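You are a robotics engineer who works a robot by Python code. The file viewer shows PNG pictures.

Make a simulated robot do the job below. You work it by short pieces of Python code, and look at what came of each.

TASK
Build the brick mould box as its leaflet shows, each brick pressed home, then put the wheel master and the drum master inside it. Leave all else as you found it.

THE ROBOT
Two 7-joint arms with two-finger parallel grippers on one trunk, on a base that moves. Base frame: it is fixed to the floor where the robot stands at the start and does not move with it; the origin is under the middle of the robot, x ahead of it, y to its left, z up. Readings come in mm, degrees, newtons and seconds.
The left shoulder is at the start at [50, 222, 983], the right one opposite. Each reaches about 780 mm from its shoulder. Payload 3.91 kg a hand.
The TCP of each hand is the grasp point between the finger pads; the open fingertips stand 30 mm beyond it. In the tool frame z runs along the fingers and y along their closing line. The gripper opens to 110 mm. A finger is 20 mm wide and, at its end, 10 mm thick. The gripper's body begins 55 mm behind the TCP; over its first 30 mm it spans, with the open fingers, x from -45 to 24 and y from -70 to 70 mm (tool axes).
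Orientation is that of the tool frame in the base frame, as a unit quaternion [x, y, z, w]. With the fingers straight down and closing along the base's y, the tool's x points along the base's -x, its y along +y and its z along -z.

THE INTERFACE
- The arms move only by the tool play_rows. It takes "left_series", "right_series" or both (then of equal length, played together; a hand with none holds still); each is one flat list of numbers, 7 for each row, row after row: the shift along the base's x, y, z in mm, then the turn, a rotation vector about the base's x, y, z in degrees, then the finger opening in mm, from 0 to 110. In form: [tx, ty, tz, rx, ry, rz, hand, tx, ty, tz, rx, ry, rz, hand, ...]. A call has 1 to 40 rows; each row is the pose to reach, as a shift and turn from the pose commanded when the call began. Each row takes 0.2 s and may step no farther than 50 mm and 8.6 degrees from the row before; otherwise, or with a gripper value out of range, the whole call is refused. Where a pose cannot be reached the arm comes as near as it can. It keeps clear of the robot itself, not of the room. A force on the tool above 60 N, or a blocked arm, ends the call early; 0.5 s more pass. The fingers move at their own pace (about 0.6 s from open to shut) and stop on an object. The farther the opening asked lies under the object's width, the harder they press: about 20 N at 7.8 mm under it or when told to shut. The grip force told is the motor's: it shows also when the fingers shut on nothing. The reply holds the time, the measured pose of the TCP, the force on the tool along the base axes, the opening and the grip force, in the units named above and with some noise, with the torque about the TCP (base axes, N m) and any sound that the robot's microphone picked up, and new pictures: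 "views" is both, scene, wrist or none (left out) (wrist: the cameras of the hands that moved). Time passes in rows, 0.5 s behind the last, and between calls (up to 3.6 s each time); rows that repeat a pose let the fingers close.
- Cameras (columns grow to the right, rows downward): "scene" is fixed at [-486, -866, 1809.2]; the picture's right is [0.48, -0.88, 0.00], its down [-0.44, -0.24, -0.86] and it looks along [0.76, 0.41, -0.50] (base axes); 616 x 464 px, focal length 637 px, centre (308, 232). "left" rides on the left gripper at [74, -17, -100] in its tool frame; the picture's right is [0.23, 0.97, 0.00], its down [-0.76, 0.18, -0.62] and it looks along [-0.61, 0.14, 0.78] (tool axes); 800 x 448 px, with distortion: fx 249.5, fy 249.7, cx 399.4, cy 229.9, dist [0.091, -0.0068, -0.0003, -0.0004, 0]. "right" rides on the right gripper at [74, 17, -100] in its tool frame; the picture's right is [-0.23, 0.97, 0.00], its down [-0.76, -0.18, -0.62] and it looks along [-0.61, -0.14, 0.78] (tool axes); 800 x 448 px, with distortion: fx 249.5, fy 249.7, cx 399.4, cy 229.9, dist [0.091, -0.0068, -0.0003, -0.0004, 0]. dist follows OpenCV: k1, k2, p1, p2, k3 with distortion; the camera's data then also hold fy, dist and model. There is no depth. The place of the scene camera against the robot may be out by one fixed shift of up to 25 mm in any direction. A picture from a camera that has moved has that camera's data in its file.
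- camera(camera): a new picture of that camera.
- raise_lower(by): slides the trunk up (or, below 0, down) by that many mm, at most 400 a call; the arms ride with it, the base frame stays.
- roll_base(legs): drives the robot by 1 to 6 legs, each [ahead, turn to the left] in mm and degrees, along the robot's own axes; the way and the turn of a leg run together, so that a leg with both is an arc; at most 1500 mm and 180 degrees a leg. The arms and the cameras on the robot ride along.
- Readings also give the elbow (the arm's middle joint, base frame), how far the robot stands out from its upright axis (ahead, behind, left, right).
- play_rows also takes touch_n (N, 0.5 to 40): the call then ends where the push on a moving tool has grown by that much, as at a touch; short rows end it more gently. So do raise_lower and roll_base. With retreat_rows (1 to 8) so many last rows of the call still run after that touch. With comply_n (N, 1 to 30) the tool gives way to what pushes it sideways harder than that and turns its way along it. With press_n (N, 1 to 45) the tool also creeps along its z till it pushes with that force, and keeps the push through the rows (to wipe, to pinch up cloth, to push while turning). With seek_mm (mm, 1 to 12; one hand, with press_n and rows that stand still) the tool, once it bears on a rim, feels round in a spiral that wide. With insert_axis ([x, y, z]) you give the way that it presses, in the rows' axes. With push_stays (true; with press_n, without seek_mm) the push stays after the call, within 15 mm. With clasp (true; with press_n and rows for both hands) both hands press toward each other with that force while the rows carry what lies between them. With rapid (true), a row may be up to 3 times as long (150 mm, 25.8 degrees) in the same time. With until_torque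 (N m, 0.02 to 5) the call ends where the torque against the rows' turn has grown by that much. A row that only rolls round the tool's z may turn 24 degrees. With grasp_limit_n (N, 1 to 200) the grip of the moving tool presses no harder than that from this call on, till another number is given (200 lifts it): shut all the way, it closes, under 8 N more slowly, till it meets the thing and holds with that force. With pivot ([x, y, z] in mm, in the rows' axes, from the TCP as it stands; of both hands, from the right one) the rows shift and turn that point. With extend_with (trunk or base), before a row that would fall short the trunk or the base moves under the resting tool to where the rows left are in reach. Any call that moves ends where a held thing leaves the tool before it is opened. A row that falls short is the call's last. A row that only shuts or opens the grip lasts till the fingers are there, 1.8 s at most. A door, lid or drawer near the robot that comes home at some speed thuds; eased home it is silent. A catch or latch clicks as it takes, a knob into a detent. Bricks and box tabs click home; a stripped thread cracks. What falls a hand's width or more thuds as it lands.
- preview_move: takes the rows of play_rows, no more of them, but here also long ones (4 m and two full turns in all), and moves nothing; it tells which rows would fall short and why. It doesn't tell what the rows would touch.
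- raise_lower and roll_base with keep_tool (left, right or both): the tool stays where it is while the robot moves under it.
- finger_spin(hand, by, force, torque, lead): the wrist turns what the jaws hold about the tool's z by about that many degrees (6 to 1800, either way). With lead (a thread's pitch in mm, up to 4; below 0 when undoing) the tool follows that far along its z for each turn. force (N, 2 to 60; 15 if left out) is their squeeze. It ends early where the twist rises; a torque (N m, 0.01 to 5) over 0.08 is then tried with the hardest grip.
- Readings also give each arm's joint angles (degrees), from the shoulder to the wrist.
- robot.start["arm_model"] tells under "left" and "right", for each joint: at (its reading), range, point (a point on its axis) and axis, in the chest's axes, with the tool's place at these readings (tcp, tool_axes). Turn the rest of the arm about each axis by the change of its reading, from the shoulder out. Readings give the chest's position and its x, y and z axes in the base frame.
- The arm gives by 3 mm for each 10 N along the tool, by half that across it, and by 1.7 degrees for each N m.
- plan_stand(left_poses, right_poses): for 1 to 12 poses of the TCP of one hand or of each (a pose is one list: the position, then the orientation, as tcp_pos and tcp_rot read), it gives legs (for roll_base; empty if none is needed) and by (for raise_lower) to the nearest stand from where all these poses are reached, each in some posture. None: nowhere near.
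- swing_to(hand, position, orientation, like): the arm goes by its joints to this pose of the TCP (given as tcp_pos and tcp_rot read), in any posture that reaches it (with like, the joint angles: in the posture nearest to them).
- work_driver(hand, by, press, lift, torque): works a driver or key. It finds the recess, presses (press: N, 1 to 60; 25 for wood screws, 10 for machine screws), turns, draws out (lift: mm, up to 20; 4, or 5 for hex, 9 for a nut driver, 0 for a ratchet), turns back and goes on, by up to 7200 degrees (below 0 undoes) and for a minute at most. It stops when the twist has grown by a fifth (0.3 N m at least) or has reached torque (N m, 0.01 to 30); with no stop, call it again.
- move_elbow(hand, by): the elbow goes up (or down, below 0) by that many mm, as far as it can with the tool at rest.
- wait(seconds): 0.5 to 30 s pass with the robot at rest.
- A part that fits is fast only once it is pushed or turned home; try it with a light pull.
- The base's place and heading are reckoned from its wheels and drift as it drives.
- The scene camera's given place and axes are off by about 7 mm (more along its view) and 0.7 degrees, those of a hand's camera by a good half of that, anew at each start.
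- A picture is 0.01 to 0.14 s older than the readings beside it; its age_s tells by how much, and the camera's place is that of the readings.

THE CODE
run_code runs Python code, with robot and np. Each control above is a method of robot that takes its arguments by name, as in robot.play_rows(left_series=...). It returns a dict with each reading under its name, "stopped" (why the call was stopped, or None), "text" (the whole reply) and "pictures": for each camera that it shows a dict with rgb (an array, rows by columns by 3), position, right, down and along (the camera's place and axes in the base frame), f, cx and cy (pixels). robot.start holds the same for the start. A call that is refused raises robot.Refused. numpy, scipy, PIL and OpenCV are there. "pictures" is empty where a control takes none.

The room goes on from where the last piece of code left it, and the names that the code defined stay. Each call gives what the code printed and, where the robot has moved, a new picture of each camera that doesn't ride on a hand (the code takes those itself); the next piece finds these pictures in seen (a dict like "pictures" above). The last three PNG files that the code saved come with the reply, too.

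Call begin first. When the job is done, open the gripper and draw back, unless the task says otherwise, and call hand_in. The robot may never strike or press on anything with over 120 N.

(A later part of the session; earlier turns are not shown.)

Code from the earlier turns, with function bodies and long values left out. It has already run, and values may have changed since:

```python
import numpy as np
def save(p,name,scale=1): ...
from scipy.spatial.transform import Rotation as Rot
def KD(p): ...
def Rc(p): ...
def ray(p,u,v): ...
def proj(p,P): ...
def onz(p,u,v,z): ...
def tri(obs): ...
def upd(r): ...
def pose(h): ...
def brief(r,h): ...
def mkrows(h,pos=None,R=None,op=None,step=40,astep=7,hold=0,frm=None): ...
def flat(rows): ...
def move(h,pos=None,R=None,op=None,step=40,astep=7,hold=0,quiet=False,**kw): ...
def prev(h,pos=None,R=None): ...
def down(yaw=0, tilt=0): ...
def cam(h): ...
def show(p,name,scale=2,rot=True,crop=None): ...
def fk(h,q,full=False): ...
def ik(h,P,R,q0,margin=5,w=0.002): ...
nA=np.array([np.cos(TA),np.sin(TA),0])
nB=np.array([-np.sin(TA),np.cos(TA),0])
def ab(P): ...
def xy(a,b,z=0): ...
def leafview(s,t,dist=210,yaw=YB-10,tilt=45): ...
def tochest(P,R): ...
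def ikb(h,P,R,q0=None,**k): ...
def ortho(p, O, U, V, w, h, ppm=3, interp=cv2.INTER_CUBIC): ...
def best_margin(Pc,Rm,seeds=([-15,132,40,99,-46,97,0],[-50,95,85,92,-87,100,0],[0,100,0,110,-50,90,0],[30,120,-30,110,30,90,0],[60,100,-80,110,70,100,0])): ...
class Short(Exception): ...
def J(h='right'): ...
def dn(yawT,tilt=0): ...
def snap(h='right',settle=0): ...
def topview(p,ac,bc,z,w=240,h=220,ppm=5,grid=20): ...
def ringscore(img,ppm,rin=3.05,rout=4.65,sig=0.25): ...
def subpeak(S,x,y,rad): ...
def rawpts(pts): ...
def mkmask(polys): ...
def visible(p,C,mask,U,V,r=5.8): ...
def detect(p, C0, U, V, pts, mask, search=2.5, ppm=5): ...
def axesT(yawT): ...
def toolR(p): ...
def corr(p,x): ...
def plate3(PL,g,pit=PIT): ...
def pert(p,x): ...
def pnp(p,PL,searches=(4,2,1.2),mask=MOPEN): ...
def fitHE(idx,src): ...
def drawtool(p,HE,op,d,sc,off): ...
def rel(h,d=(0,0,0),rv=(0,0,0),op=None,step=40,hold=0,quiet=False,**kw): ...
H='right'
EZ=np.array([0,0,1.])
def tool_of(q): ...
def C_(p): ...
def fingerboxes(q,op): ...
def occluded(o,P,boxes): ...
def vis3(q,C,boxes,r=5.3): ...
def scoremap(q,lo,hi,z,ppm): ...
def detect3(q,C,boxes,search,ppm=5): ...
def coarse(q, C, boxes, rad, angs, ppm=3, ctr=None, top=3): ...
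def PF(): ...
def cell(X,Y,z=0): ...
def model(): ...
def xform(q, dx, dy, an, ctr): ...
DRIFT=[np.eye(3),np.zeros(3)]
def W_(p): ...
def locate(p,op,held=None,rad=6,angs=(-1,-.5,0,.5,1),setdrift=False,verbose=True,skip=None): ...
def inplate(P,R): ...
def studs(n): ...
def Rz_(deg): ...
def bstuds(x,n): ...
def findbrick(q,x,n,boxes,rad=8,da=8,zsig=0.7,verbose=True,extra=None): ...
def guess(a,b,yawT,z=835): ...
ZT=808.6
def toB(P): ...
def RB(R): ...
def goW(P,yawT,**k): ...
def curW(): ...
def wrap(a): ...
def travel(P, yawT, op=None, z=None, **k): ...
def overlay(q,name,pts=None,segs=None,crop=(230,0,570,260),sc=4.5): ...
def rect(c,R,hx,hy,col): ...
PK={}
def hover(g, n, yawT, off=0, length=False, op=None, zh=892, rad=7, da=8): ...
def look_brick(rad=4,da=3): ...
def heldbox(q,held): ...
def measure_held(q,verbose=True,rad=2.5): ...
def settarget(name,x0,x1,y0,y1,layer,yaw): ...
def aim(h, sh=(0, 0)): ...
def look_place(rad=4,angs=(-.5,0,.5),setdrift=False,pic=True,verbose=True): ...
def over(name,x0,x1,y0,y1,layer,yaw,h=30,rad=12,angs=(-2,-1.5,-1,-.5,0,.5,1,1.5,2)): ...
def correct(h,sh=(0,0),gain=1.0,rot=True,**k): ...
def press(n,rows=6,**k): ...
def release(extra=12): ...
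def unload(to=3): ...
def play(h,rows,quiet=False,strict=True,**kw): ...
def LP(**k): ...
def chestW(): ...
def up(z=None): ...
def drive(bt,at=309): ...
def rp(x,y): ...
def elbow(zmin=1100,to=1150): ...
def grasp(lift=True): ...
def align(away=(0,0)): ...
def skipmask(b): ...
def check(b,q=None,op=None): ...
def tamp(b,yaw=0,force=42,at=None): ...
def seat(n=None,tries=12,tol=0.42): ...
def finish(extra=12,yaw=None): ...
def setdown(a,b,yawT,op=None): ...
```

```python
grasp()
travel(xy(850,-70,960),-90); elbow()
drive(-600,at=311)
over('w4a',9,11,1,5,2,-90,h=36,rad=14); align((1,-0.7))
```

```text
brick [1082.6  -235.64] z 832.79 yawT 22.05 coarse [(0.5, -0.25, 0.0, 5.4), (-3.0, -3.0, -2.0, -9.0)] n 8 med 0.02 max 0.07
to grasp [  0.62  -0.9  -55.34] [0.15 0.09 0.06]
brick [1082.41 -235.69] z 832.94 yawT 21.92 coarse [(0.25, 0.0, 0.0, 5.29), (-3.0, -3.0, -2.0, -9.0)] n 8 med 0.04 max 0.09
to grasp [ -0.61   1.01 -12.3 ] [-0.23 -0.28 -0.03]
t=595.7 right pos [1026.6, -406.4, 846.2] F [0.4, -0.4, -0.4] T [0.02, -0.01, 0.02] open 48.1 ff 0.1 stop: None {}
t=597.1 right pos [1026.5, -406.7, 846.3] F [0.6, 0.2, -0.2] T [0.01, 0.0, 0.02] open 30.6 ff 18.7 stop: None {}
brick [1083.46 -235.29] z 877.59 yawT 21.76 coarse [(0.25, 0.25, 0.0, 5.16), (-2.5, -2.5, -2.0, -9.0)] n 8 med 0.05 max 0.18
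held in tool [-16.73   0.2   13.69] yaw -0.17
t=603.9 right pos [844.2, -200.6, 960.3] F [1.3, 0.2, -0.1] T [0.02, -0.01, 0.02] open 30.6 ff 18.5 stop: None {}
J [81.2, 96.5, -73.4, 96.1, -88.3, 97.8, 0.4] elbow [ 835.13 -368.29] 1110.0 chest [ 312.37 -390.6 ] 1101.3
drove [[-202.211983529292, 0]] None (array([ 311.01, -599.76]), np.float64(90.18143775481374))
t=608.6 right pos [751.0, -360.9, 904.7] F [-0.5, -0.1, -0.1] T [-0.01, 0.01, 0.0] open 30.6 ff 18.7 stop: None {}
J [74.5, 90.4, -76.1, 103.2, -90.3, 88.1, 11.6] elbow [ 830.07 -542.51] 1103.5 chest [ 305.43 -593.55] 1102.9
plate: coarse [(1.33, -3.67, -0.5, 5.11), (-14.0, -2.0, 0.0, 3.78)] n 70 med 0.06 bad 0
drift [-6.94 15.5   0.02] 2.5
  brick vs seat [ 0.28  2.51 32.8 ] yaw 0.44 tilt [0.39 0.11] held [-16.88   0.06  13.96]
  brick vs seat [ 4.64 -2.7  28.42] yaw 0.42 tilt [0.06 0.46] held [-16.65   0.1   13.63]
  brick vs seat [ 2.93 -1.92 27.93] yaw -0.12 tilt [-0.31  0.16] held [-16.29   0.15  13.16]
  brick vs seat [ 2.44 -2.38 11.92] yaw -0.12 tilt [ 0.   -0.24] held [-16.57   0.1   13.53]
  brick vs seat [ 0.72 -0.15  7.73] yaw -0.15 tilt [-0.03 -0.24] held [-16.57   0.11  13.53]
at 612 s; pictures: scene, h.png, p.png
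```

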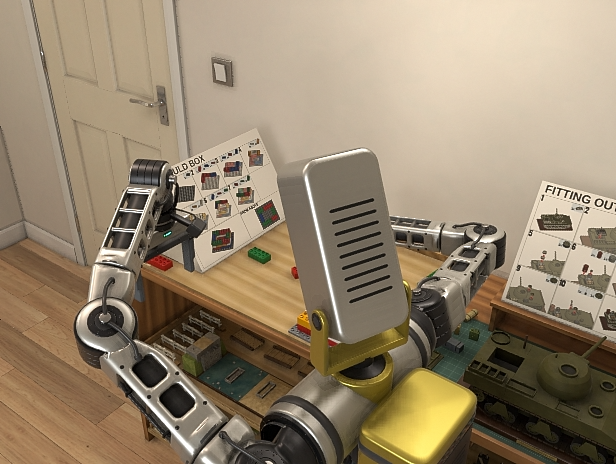

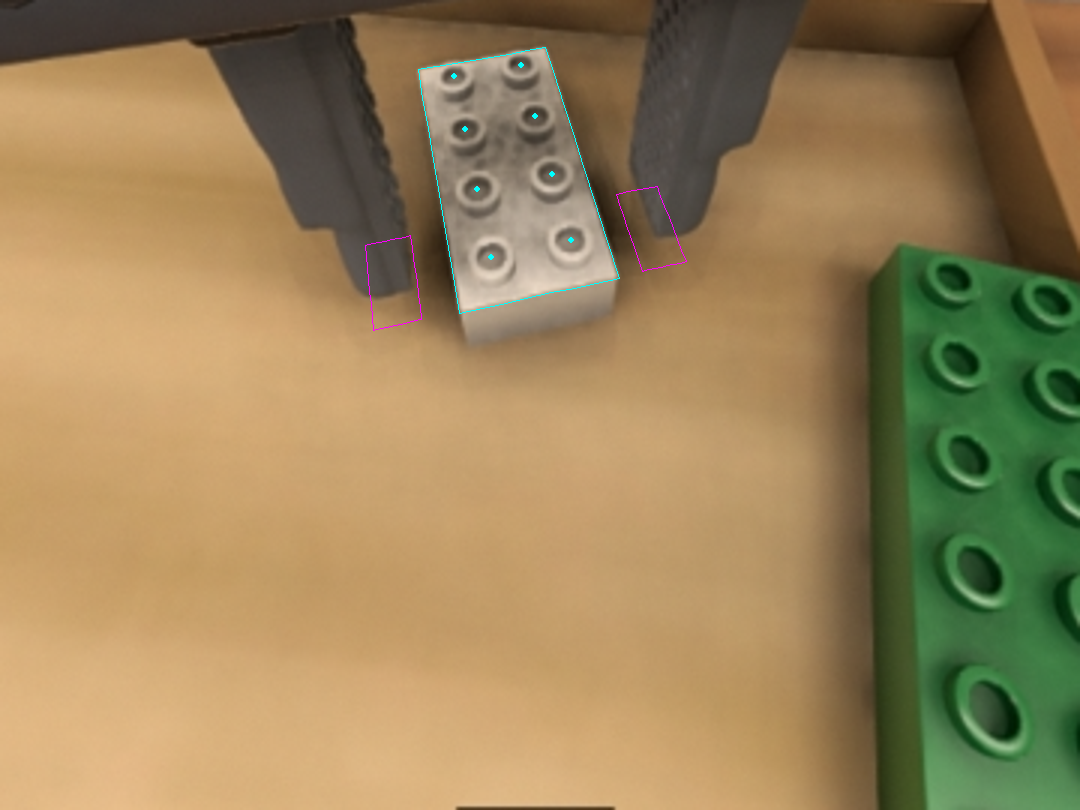

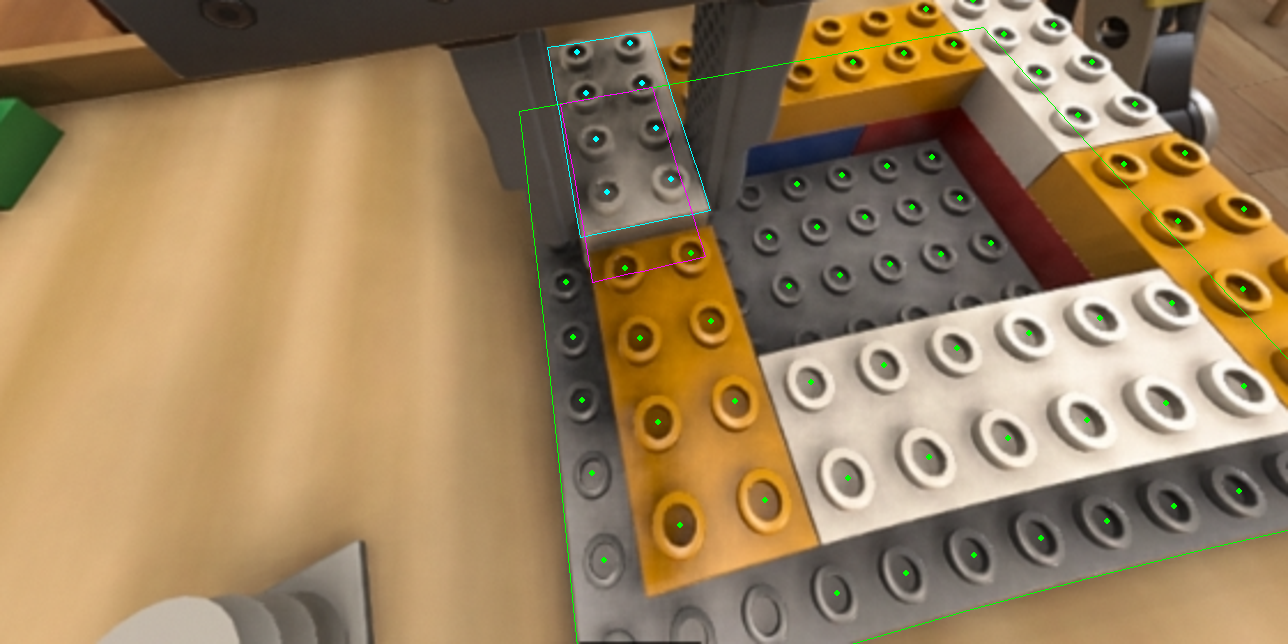

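```python
if seat(n=11): finish(extra=10)
```

```text
brick vs seat [-0.04  0.38  3.89] yaw 0.04 tilt [ 0.05 -0.18] held [-16.69   0.09  13.67]
  brick vs seat [-0.07  0.48  3.65] yaw 0.03 tilt [-0.04 -0.26] held [-16.63   0.1   13.59]
t=616.3 right pos [749.9, -363.1, 875.6] F [-0.1, 0.3, 10.4] T [-0.09, 0.02, -0.01] open 30.6 ff 19.0 stop: None {}
unloaded [-0.9, 1.7, 3.6]
brick [ 784.73 -259.89] z 861.29 yawT 91.38 coarse [(-0.5, -1.5, 0.0, 4.97), (-2.5, -2.5, -1.0, -9.0)] n 8 med 0.03 max 0.13
CHECK ('w4a', 9, 11, 1, 5, 2) off seat [-0.03  0.24  3.39]
t=623.2 right pos [746.5, -380.0, 904.8] F [0.1, -0.1, 0.1] T [-0.02, 0.01, 0.01] open 0.0 ff 14.0 stop: None {}
J [71.4, 94.0, -74.1, 107.1, -89.8, 87.2, 12.5] elbow [ 825.12 -561.47] 1108.4 chest [ 305.74 -592.9 ] 1103.1
to tamp [ 0.38 -0.25 -9.19]
t=627.2 right pos [746.8, -380.5, 887.6] F [1.3, -6.1, 41.8] T [-0.36, 0.11, 0.07] open 0.0 ff 13.9 stop: None {'heard': 'click'}
  >> ['heard: click']
unloaded [0.1, 0.4, 1.6]
brick [ 784.75 -259.89] z 858.13 yawT 91.39 coarse [(0.0, 0.0, 0.0, 5.89), (-2.5, -2.5, -1.0, -9.0)] n 8 med 0.04 max 0.07
CHECK ('w4a', 9, 11, 1, 5, 2) off seat [-0.01  0.23  0.23]
tamp (True, array([-0.01,  0.23,  0.23]))
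at 633 s; pictures: scene, p.png, d.png
```

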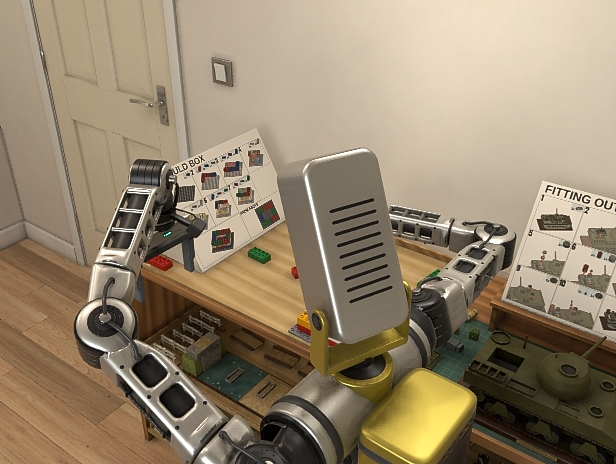

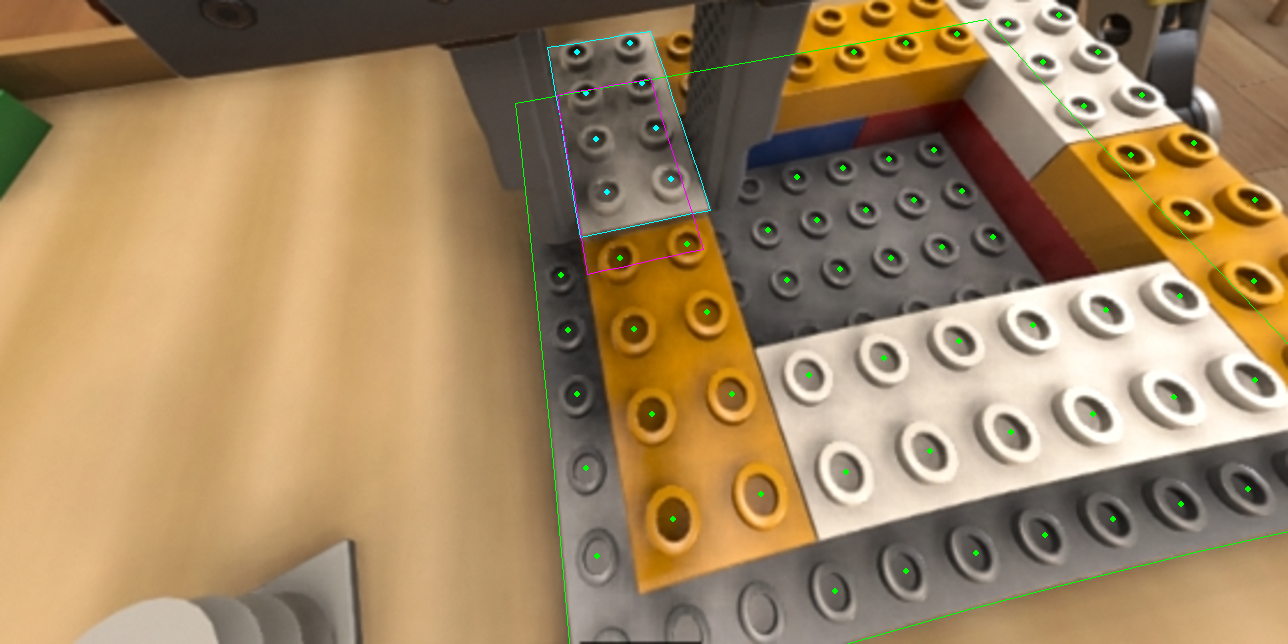

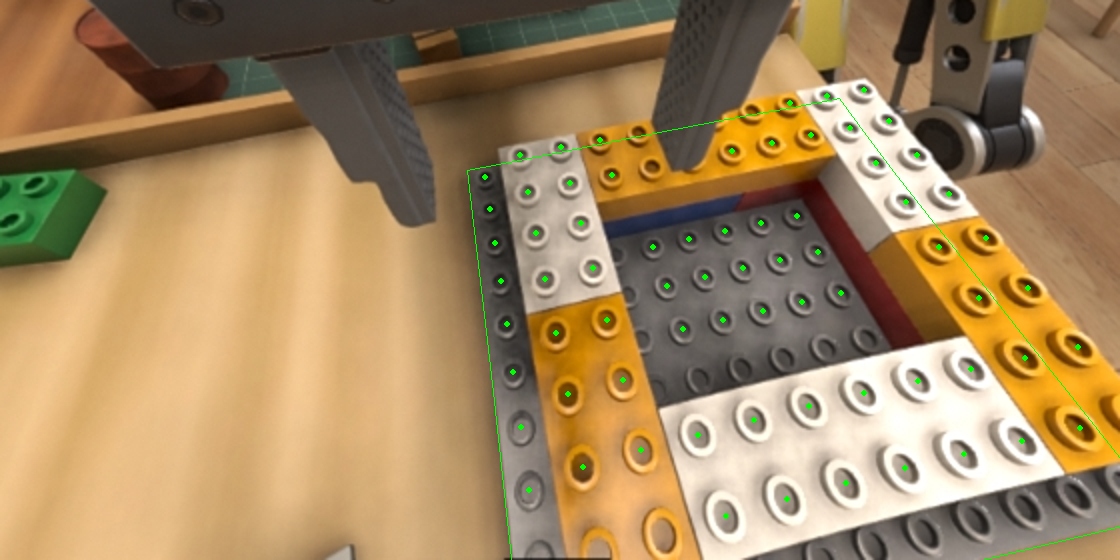

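```python
travel(xy(880,-260,960),-66,op=48); elbow()
drive(-410,at=311)
hover(guess(967,-75,-66),4,-66,op=48,zh=895,rad=12)
```

```text
t=636.2 right pos [841.7, -397.2, 959.3] F [0.0, 0.3, 0.3] T [0.05, 0.03, 0.01] open 48.2 ff 0.0 stop: None {}
J [72.4, 93.3, -64.9, 87.2, -89.9, 97.6, -29.0] elbow [ 827.31 -558.34] 1111.1 chest [ 306.56 -593.69] 1102.8
drove [[192.13821372798918, 0]] None (array([ 310.79, -408.19]), np.float64(90.60254998813103))
t=641.1 right pos [960.0, -231.9, 895.5] F [-0.1, -1.0, 0.4] T [0.02, 0.0, -0.05] open 48.2 ff 0.1 stop: None {}
J [64.5, 89.2, -67.7, 64.4, -89.0, 87.1, -48.4] elbow [ 836.   -343.13] 1097.9 chest [ 311.61 -398.98] 1102.7
brick [966.38 -71.53] z 831.37 yawT -63.44 coarse [(-0.25, 4.0, 3.0, 4.09), (5.0, -11.25, 3.0, 3.05)] n 8 med 0.03 max 0.11
to grasp [  0.06   4.43 -50.06] [0.07 0.02 2.44]
at 641 s; pictures: scene, h.png
```

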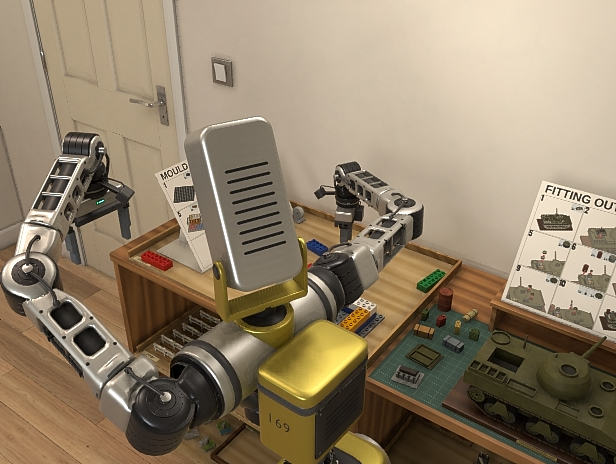

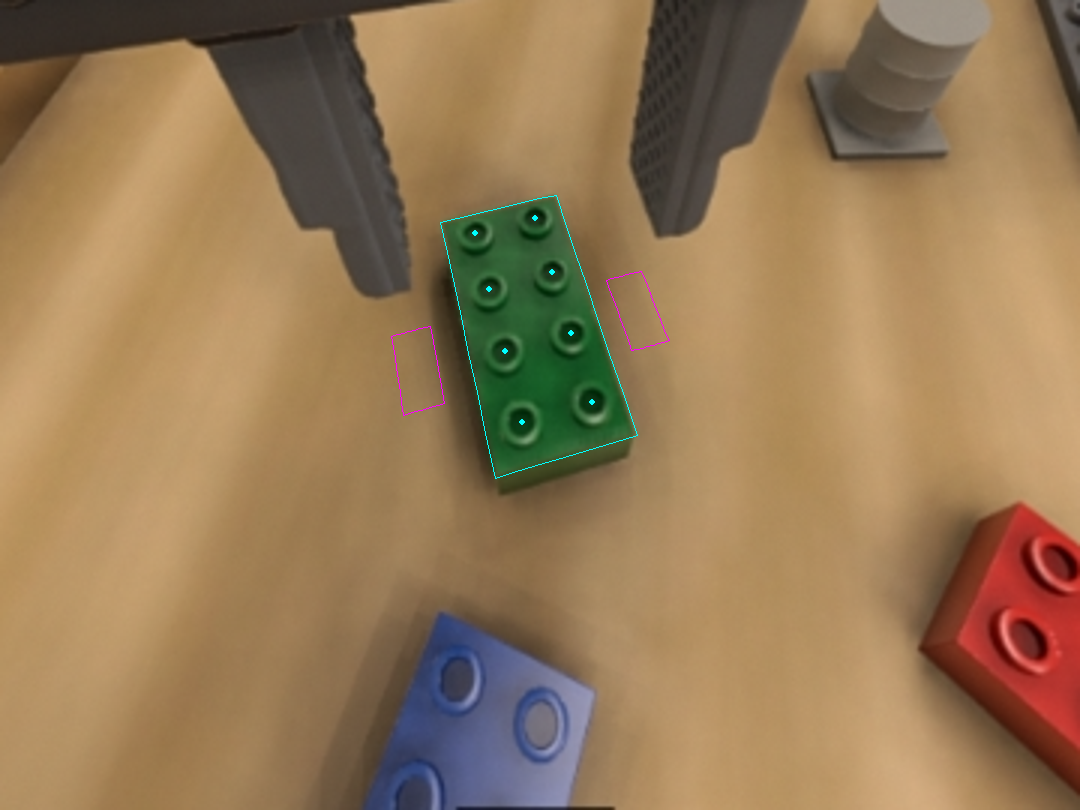

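```python
grasp()
travel(xy(780,-40,965),0); elbow()
drive(-600,at=311)
over('g4',1,5,7,9,3,0,h=34,rad=12); align((0,0))
```

```text
brick [965.71 -71.69] z 831.39 yawT -63.35 coarse [(-0.75, 0.25, 0.0, 4.34), (-3.0, -3.0, -2.0, -9.0)] n 8 med 0.03 max 0.09
to grasp [  0.48  -0.12 -50.58] [-0.17  0.27  0.23]
brick [965.87 -71.55] z 832.03 yawT -63.43 coarse [(0.25, 0.25, 0.0, 4.23), (-3.0, -3.0, -2.0, -9.0)] n 8 med 0.04 max 0.20
to grasp [  0.12  -1.03 -12.82] [ 0.12 -0.13 -0.21]
t=644.4 right pos [960.1, -227.2, 846.0] F [-0.6, -0.5, -0.7] T [0.01, 0.0, 0.0] open 48.2 ff 0.1 stop: None {}
t=645.8 right pos [961.2, -227.2, 846.0] F [-0.5, -0.1, -0.4] T [0.01, 0.0, 0.04] open 30.8 ff 18.9 stop: None {}
brick [966.04 -71.27] z 877.73 yawT -63.89 coarse [(0.0, 0.75, 0.0, 4.16), (-2.5, -2.5, -2.0, -9.0)] n 8 med 0.05 max 0.16
held in tool [ 0.69  0.12 13.24] yaw -0.27
t=651.3 right pos [784.7, -163.7, 965.3] F [0.7, -0.3, 0.1] T [0.02, 0.01, 0.04] open 30.8 ff 18.6 stop: None {}
J [67.1, 87.4, -56.6, 100.5, -88.9, 100.3, -76.2] elbow [ 832.47 -335.85] 1102.7 chest [ 311.7  -398.87] 1102.7
drove [[-192.71689217750918, 0]] None (array([ 312.6, -600.8]), np.float64(90.55076847493292))
t=656.7 right pos [651.4, -283.8, 925.9] F [1.1, 0.9, -0.4] T [-0.02, -0.01, 0.0] open 30.8 ff 18.7 stop: None {}
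J [65.8, 69.4, -57.9, 104.0, -95.9, 101.0, -59.7] elbow [ 807.63 -447.79] 1062.7 chest [ 305.01 -592.7 ] 1102.5
plate: coarse [(0.33, -1.33, 0.0, 4.32), (2.67, 12.0, -2.0, 2.05)] n 36 med 0.04 bad 0
drift [-10.47  11.25  -0.12] 2.79
  brick vs seat [ 1.01  0.98 35.34] yaw 0.19 tilt [0.06 0.06] held [ 0.81  0.25 13.02]
  brick vs seat [-0.71  0.72 28.17] yaw -0.29 tilt [0.   0.01] held [ 0.8   0.25 13.03]
  brick vs seat [ 0.46  0.6  11.4 ] yaw -0.26 tilt [-0.02  0.02] held [ 0.85  0.25 12.96]
  brick vs seat [-0.46 -0.04  8.46] yaw 0.22 tilt [-0.04  0.02] held [ 0.87  0.26 12.94]
at 660 s; pictures: scene, h.png, p.png
```

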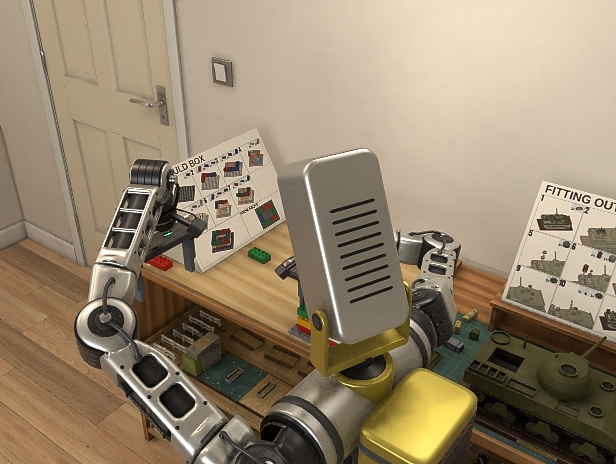

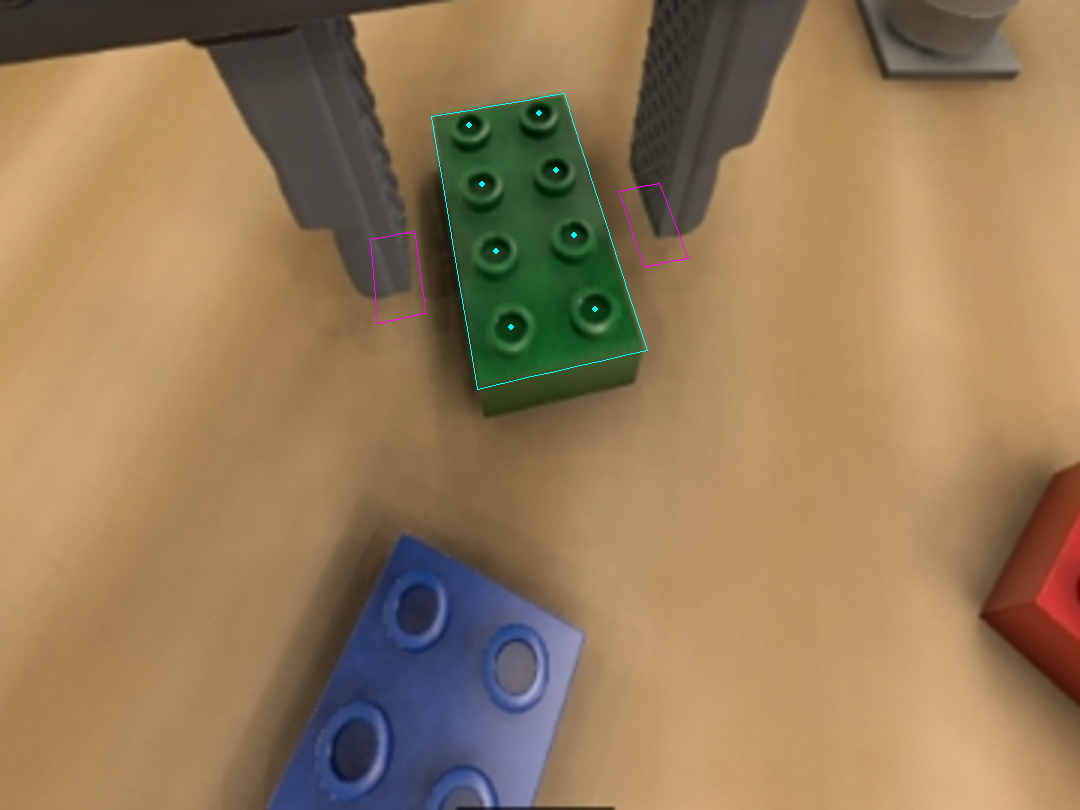

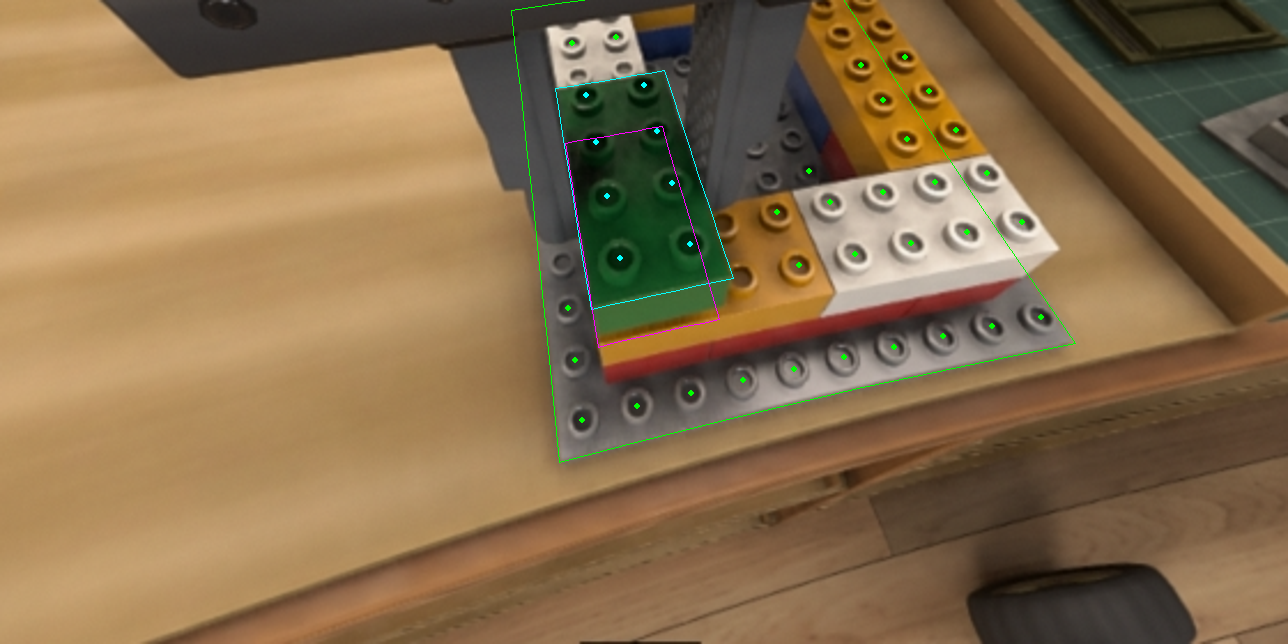

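```python
if seat():
    finish()
    travel(xy(590,-180,1000),0,op=110); elbow()
    P,_=curW(); print(ab(P))
```

```text
brick vs seat [-0.05  0.1   4.02] yaw 0.07 tilt [ 0.02 -0.01] held [ 0.85  0.25 12.97]
  brick vs seat [-0.06  0.03  3.5 ] yaw -0.04 tilt [0.17 0.01] held [ 0.85  0.24 12.96]
t=663.9 right pos [648.9, -284.0, 888.9] F [0.5, -4.6, 23.8] T [-0.2, 0.03, -0.05] open 30.9 ff 20.1 stop: None {'heard': 'click'}
  >> ['heard: click']
unloaded [-1.1, 0.9, 1.8]
brick [ 670.93 -182.87] z 876.96 yawT 1.41 coarse [(0.0, 0.0, 0.0, 3.83), (-2.5, -2.5, -1.0, -9.0)] n 8 med 0.03 max 0.14
CHECK ('g4', 1, 5, 7, 9, 3) off seat [ 0.09  0.02 -0.14]
t=671.7 right pos [572.7, -266.8, 1000.6] F [0.2, -0.4, 0.6] T [-0.02, -0.01, 0.02] open 109.4 ff 0.1 stop: None {}
J [83.9, 59.3, -66.9, 106.4, -87.7, 108.0, -42.8] elbow [ 781.84 -394.72] 1098.9 chest [ 304.51 -594.18] 1110.5
J [104.8, 61.1, -92.9, 106.4, -80.1, 97.5, -43.9] elbow [ 783.   -404.65] 1152.7 chest [ 305.5  -594.04] 1109.4
[ 591.73 -180.15]
at 673 s; pictures: scene, p.png, d.png
```

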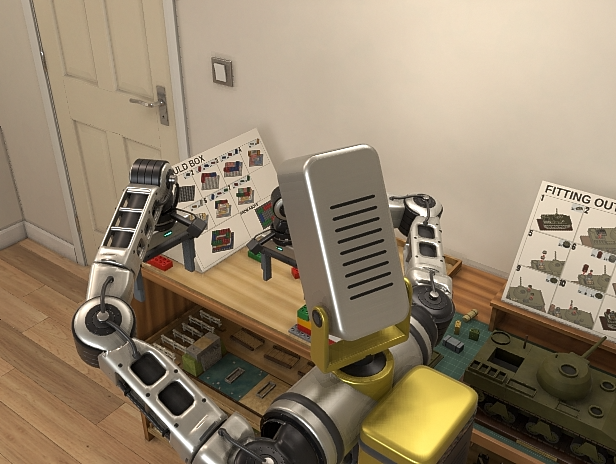

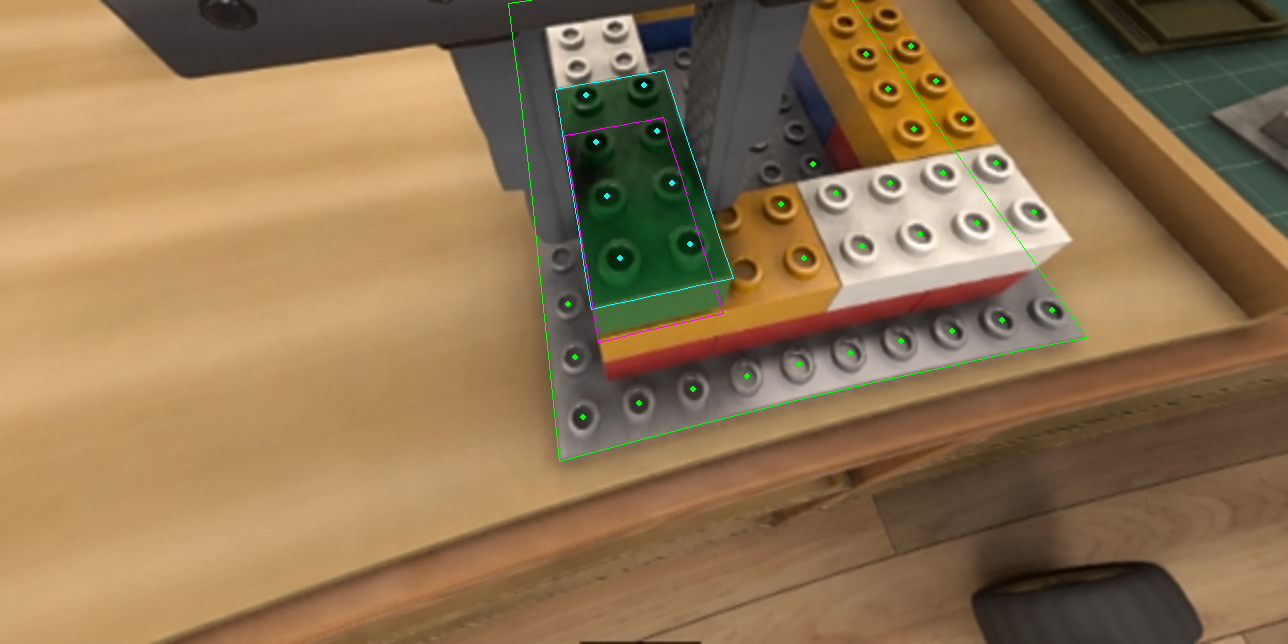

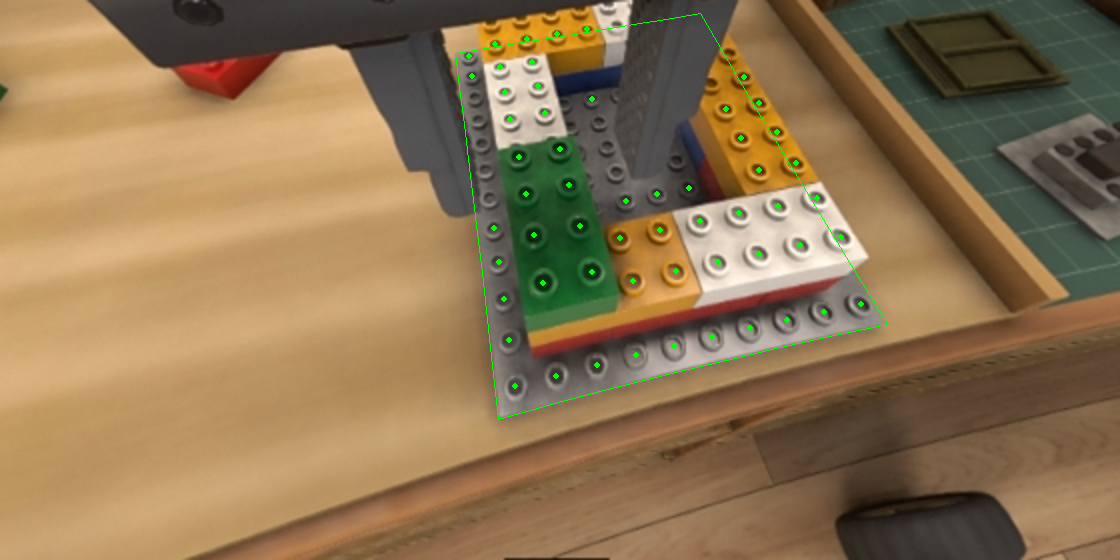

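```python
drive(-255,at=311); J()
goW(xy(560,230,1000),0); J()
pa=snap(); qa=W_(pa); show(pa,'a.png')
move(H,toB(xy(570,320,930)),RB(dn(0,20)),step=25,hold=2); J()
pb=snap(); qb=W_(pb); show(pb,'b.png')
```

```text
drove [[345.5311581534486, 0]] None (array([ 308.28, -257.28]), np.float64(90.14802889292744))
J [104.6, 61.1, -92.8, 106.4, -80.2, 97.6, -43.9] elbow [797.97 -63.61] 1147.3 chest [ 316.91 -250.67] 1109.2
t=677.7 right pos [615.9, 143.8, 999.9] F [-0.4, 0.3, -0.2] T [0.0, 0.0, 0.02] open 109.4 ff 0.0 stop: None {}
J [102.2, 47.7, -92.4, 89.1, -81.7, 96.7, -48.0] elbow [757.25  -7.75] 1155.1 chest [ 316.91 -250.67] 1109.2
t=679.3 right pos [639.8, 226.4, 931.1] F [-1.0, 0.0, 0.9] T [0.01, 0.01, 0.02] open 109.4 ff 0.0 stop: None {}
J [96.1, 26.5, -102.3, 61.0, -97.3, 95.7, -56.9] elbow [668.48  61.38] 1135.4 chest [ 316.93 -250.86] 1109.3
at 679 s; pictures: scene, a.png, b.png
```

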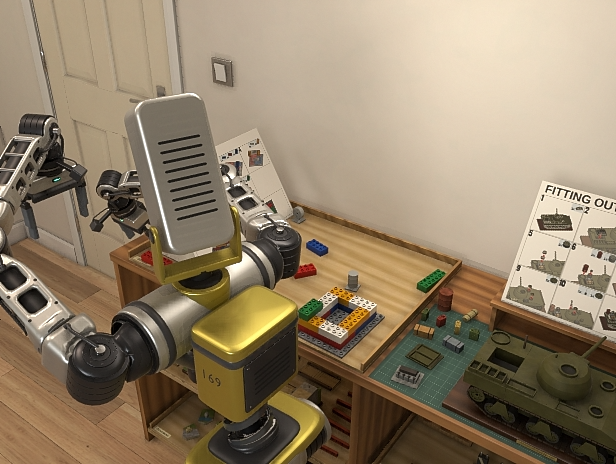

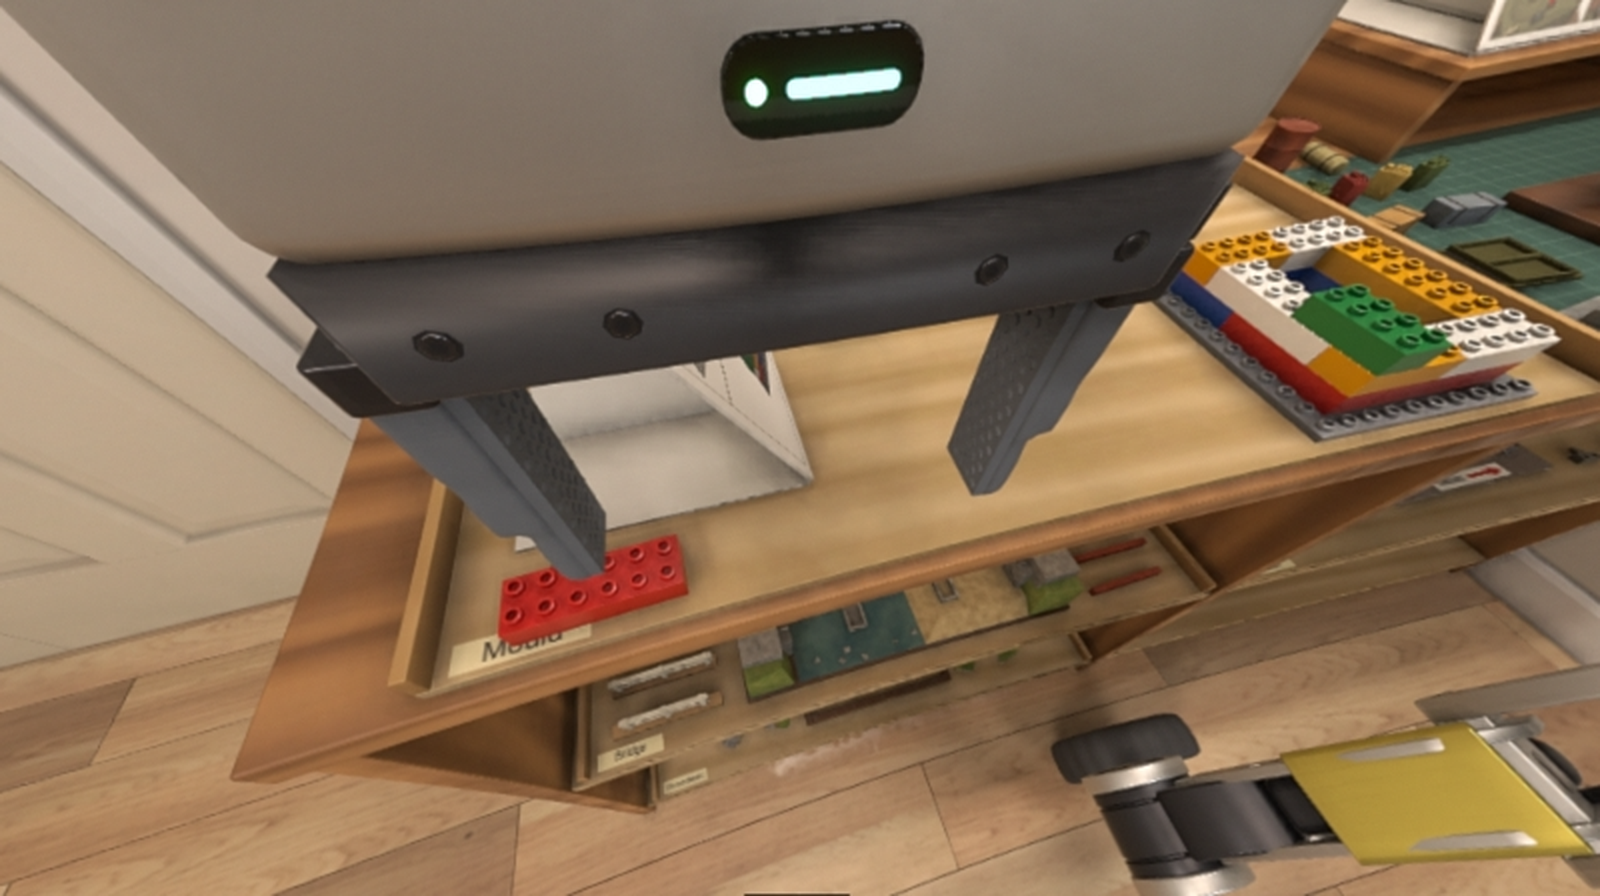

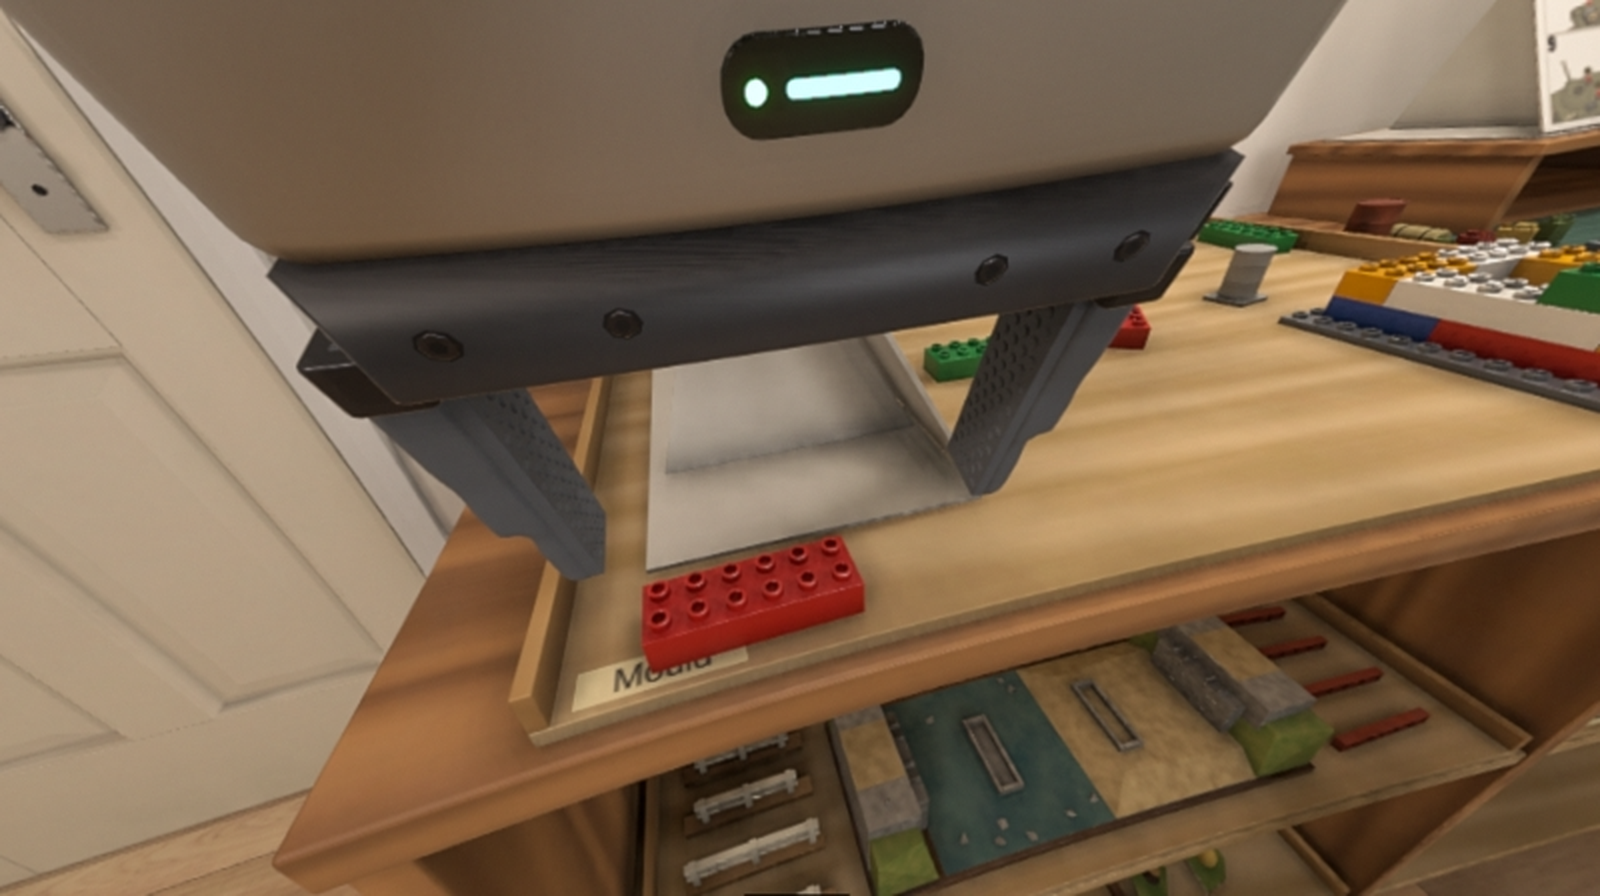

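```python
c=onz(qb,*rp(752,583),832); print(ab(c))
xr=findbrick(qb,np.r_[c,92-7.85],6,fingerboxes(qb,110),rad=5,zsig=2)
print('foot corners',ab(onz(qb,*rp(647,570),811)),ab(onz(qa,*rp(813,480),811)),ab(onz(qa,*rp(515,550),811)))
print('rim inner foot',ab(onz(qb,*rp(572,630),ZT)),ab(onz(qb,*rp(555,700),ZT)))
# leaflet near edge: points along it, cut with the plane a = a(foot)
af=ab(onz(qa,*rp(813,480),811))[0]
for q,pt in((qa,(675,367)),(qb,(880,335))):
    o,d=ray(q,*rp(*pt)); t=(af-o@nA)/(d@nA); P=o+t*d; print('edge',ab(P),P[2])
```

```text
[617.35 334.72]
brick [619.54 334.85] z 832.89 yawT 93.62 coarse [(3.0, -0.25, 2.0, 3.5), (-4.25, 0.5, 2.0, 1.52)] n 12 med 0.02 max 0.09
foot corners [660.36 387.08] [667.71 195.15] [660.65 388.27]
rim inner foot [634.98 419.45] [601.84 419.56]
edge [667.71 266.21] 936.476635822147
edge [667.71 258.88] 917.8449834919227
at 679 s; pictures: none, as the robot has not moved
```

```python
def tilt_target(x,tilt=20,back=0):
    R=dn(x[3]+7.85-90,tilt); U,V=axesT(x[3]+7.85-90)
    T=np.r_[x[:2],x[2]-23.7+9]+2*U
    return T-R.apply([0,0,30+back]),R
def servo(q,P,R,**k):
    Pt,Rt=tool_of(q); d=DRIFT[0].T@(P-Pt); rv=DRIFT[0].T@(R*Rot.from_matrix(Rt).inv()).as_rotvec(degrees=True); print('servo',d,rv)
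    return rel(H,d,rv,**k)
servo(qb,*tilt_target(xr,back=45),step=15,hold=2); J()
q=W_(snap()); xr=findbrick(q,xr,6,fingerboxes(q,110),rad=4,da=2,zsig=2)
servo(q,*tilt_target(xr,back=22),step=8,hold=2); J()
q=W_(snap()); xr=findbrick(q,xr,6,fingerboxes(q,110),rad=4,da=2,zsig=2); show(q,'a.png')
```

```text
servo [ 27.79  10.69 -41.6 ] [0.36 0.16 3.1 ]
t=680.5 right pos [667.9, 239.3, 887.7] F [0.8, 0.0, 0.1] T [0.0, -0.01, 0.01] open 109.4 ff 0.1 stop: None {}
J [91.5, 26.5, -103.4, 54.9, -99.4, 89.0, -63.8] elbow [669.1   61.26] 1111.9 chest [ 316.92 -250.77] 1109.2
brick [618.81 334.51] z 832.39 yawT 93.56 coarse [(-1.25, -0.25, 0.0, 4.0), (-4.0, -4.0, -2.0, -9.0)] n 12 med 0.05 max 0.11
servo [  7.74  -1.87 -21.26] [ 0.11 -0.22  0.36]
t=681.6 right pos [674.9, 236.2, 866.9] F [0.2, -0.7, 0.5] T [0.01, -0.01, -0.03] open 109.4 ff 0.1 stop: None {}
J [89.6, 27.4, -104.1, 55.5, -100.7, 86.4, -63.6] elbow [674.22  57.12] 1101.3 chest [ 316.81 -250.68] 1109.2
brick [618.42 334.9 ] z 832.01 yawT 93.53 coarse [(-0.75, 0.5, 0.0, 4.12), (-4.0, -4.0, -2.0, -9.0)] n 12 med 0.04 max 0.12
at 682 s; pictures: scene, a.png
```

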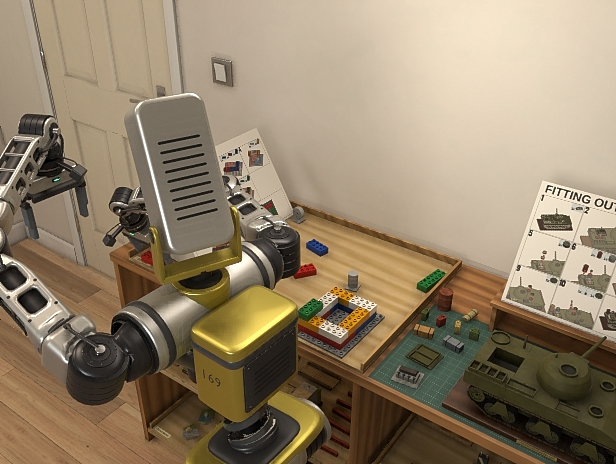

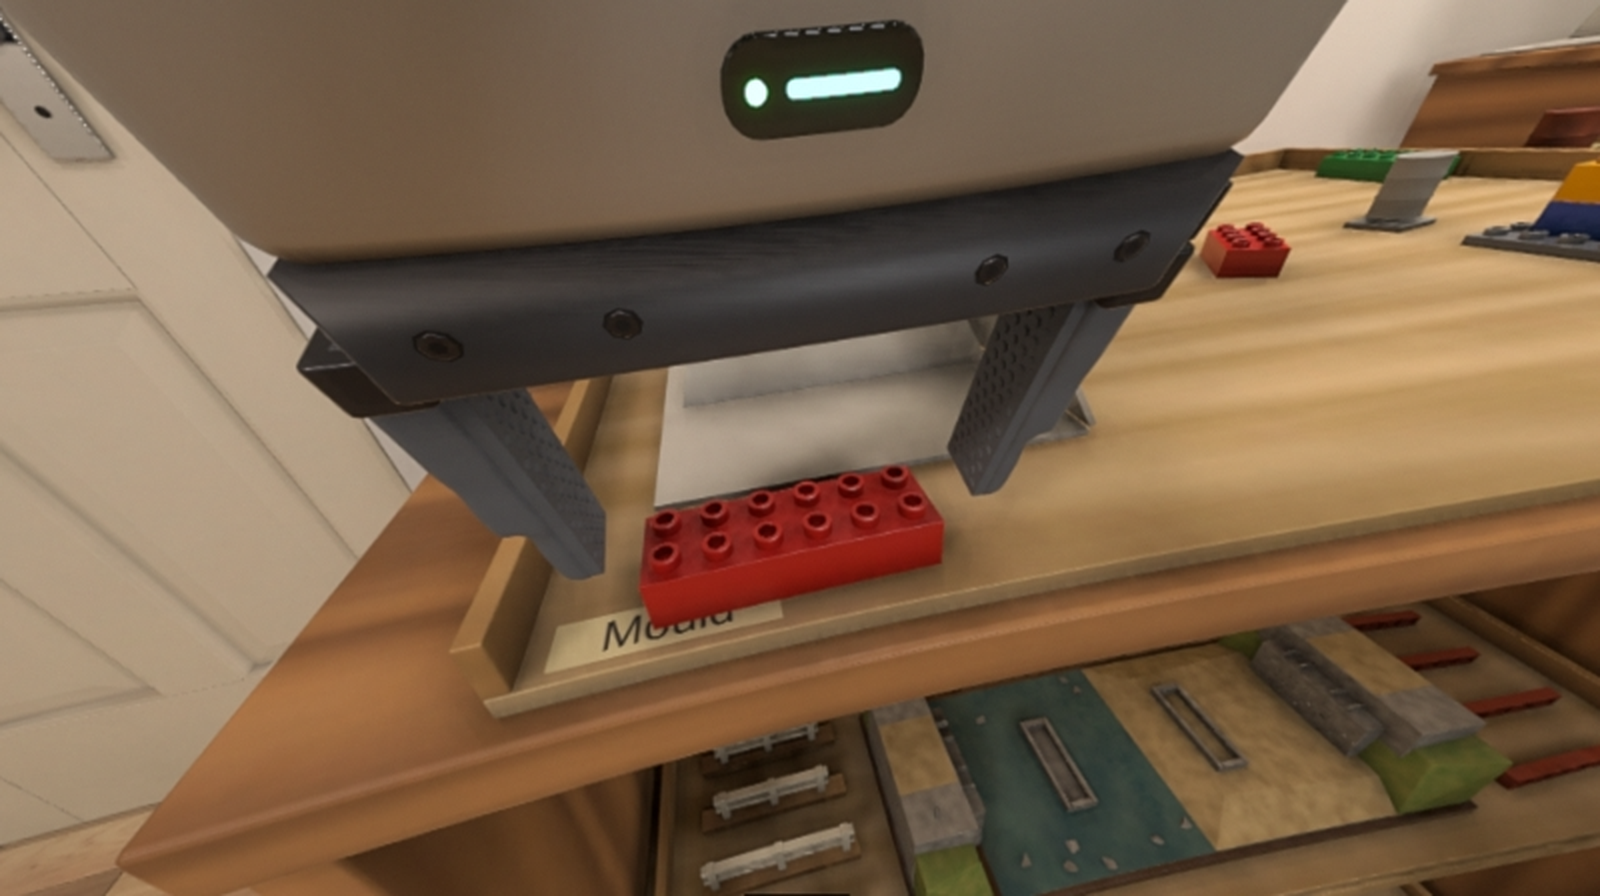

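```python
r=servo(q,*tilt_target(xr,back=0),step=4,hold=1,touch_n=5); assert not r['stopped']
play(H,[[0]*6+[100],[0]*6+[92],[0]*6+[84],[0]*6+[84]])
rel(H,DRIFT[0].T@(-12*nA+40*EZ),step=10)
rel(H,DRIFT[0].T@(-25*nA+40*EZ),step=20)
rel(H,DRIFT[0].T@(-160*nB+40*EZ),step=30); J()
show(snap(),'a.png',1.5)
```

```text
servo [  7.63   0.05 -21.12] [-0.27  0.08 -0.2 ]
t=683.2 right pos [683.9, 236.6, 844.8] F [-0.3, 0.2, 0.4] T [-0.01, 0.01, -0.02] open 109.4 ff 0.0 stop: None {}
t=684.6 right pos [684.3, 236.7, 844.9] F [0.6, 0.0, 0.1] T [0.01, 0.0, 0.04] open 94.7 ff 18.7 stop: None {}
t=686.0 right pos [671.9, 238.4, 887.0] F [-0.2, 0.6, -0.3] T [-0.03, -0.03, -0.04] open 94.7 ff 19.1 stop: None {}
t=687.0 right pos [647.0, 242.9, 926.8] F [-0.3, 0.9, -0.1] T [0.0, -0.01, 0.02] open 94.7 ff 18.8 stop: None {}
t=688.6 right pos [617.5, 87.1, 966.9] F [0.4, 0.5, -0.6] T [-0.03, 0.03, 0.0] open 94.7 ff 19.1 stop: None {}
J [105.6, 48.3, -102.0, 106.9, -92.2, 103.0, -36.9] elbow [758.66 -11.39] 1158.8 chest [ 316.93 -248.64] 1104.6
at 689 s; pictures: scene, a.png
```

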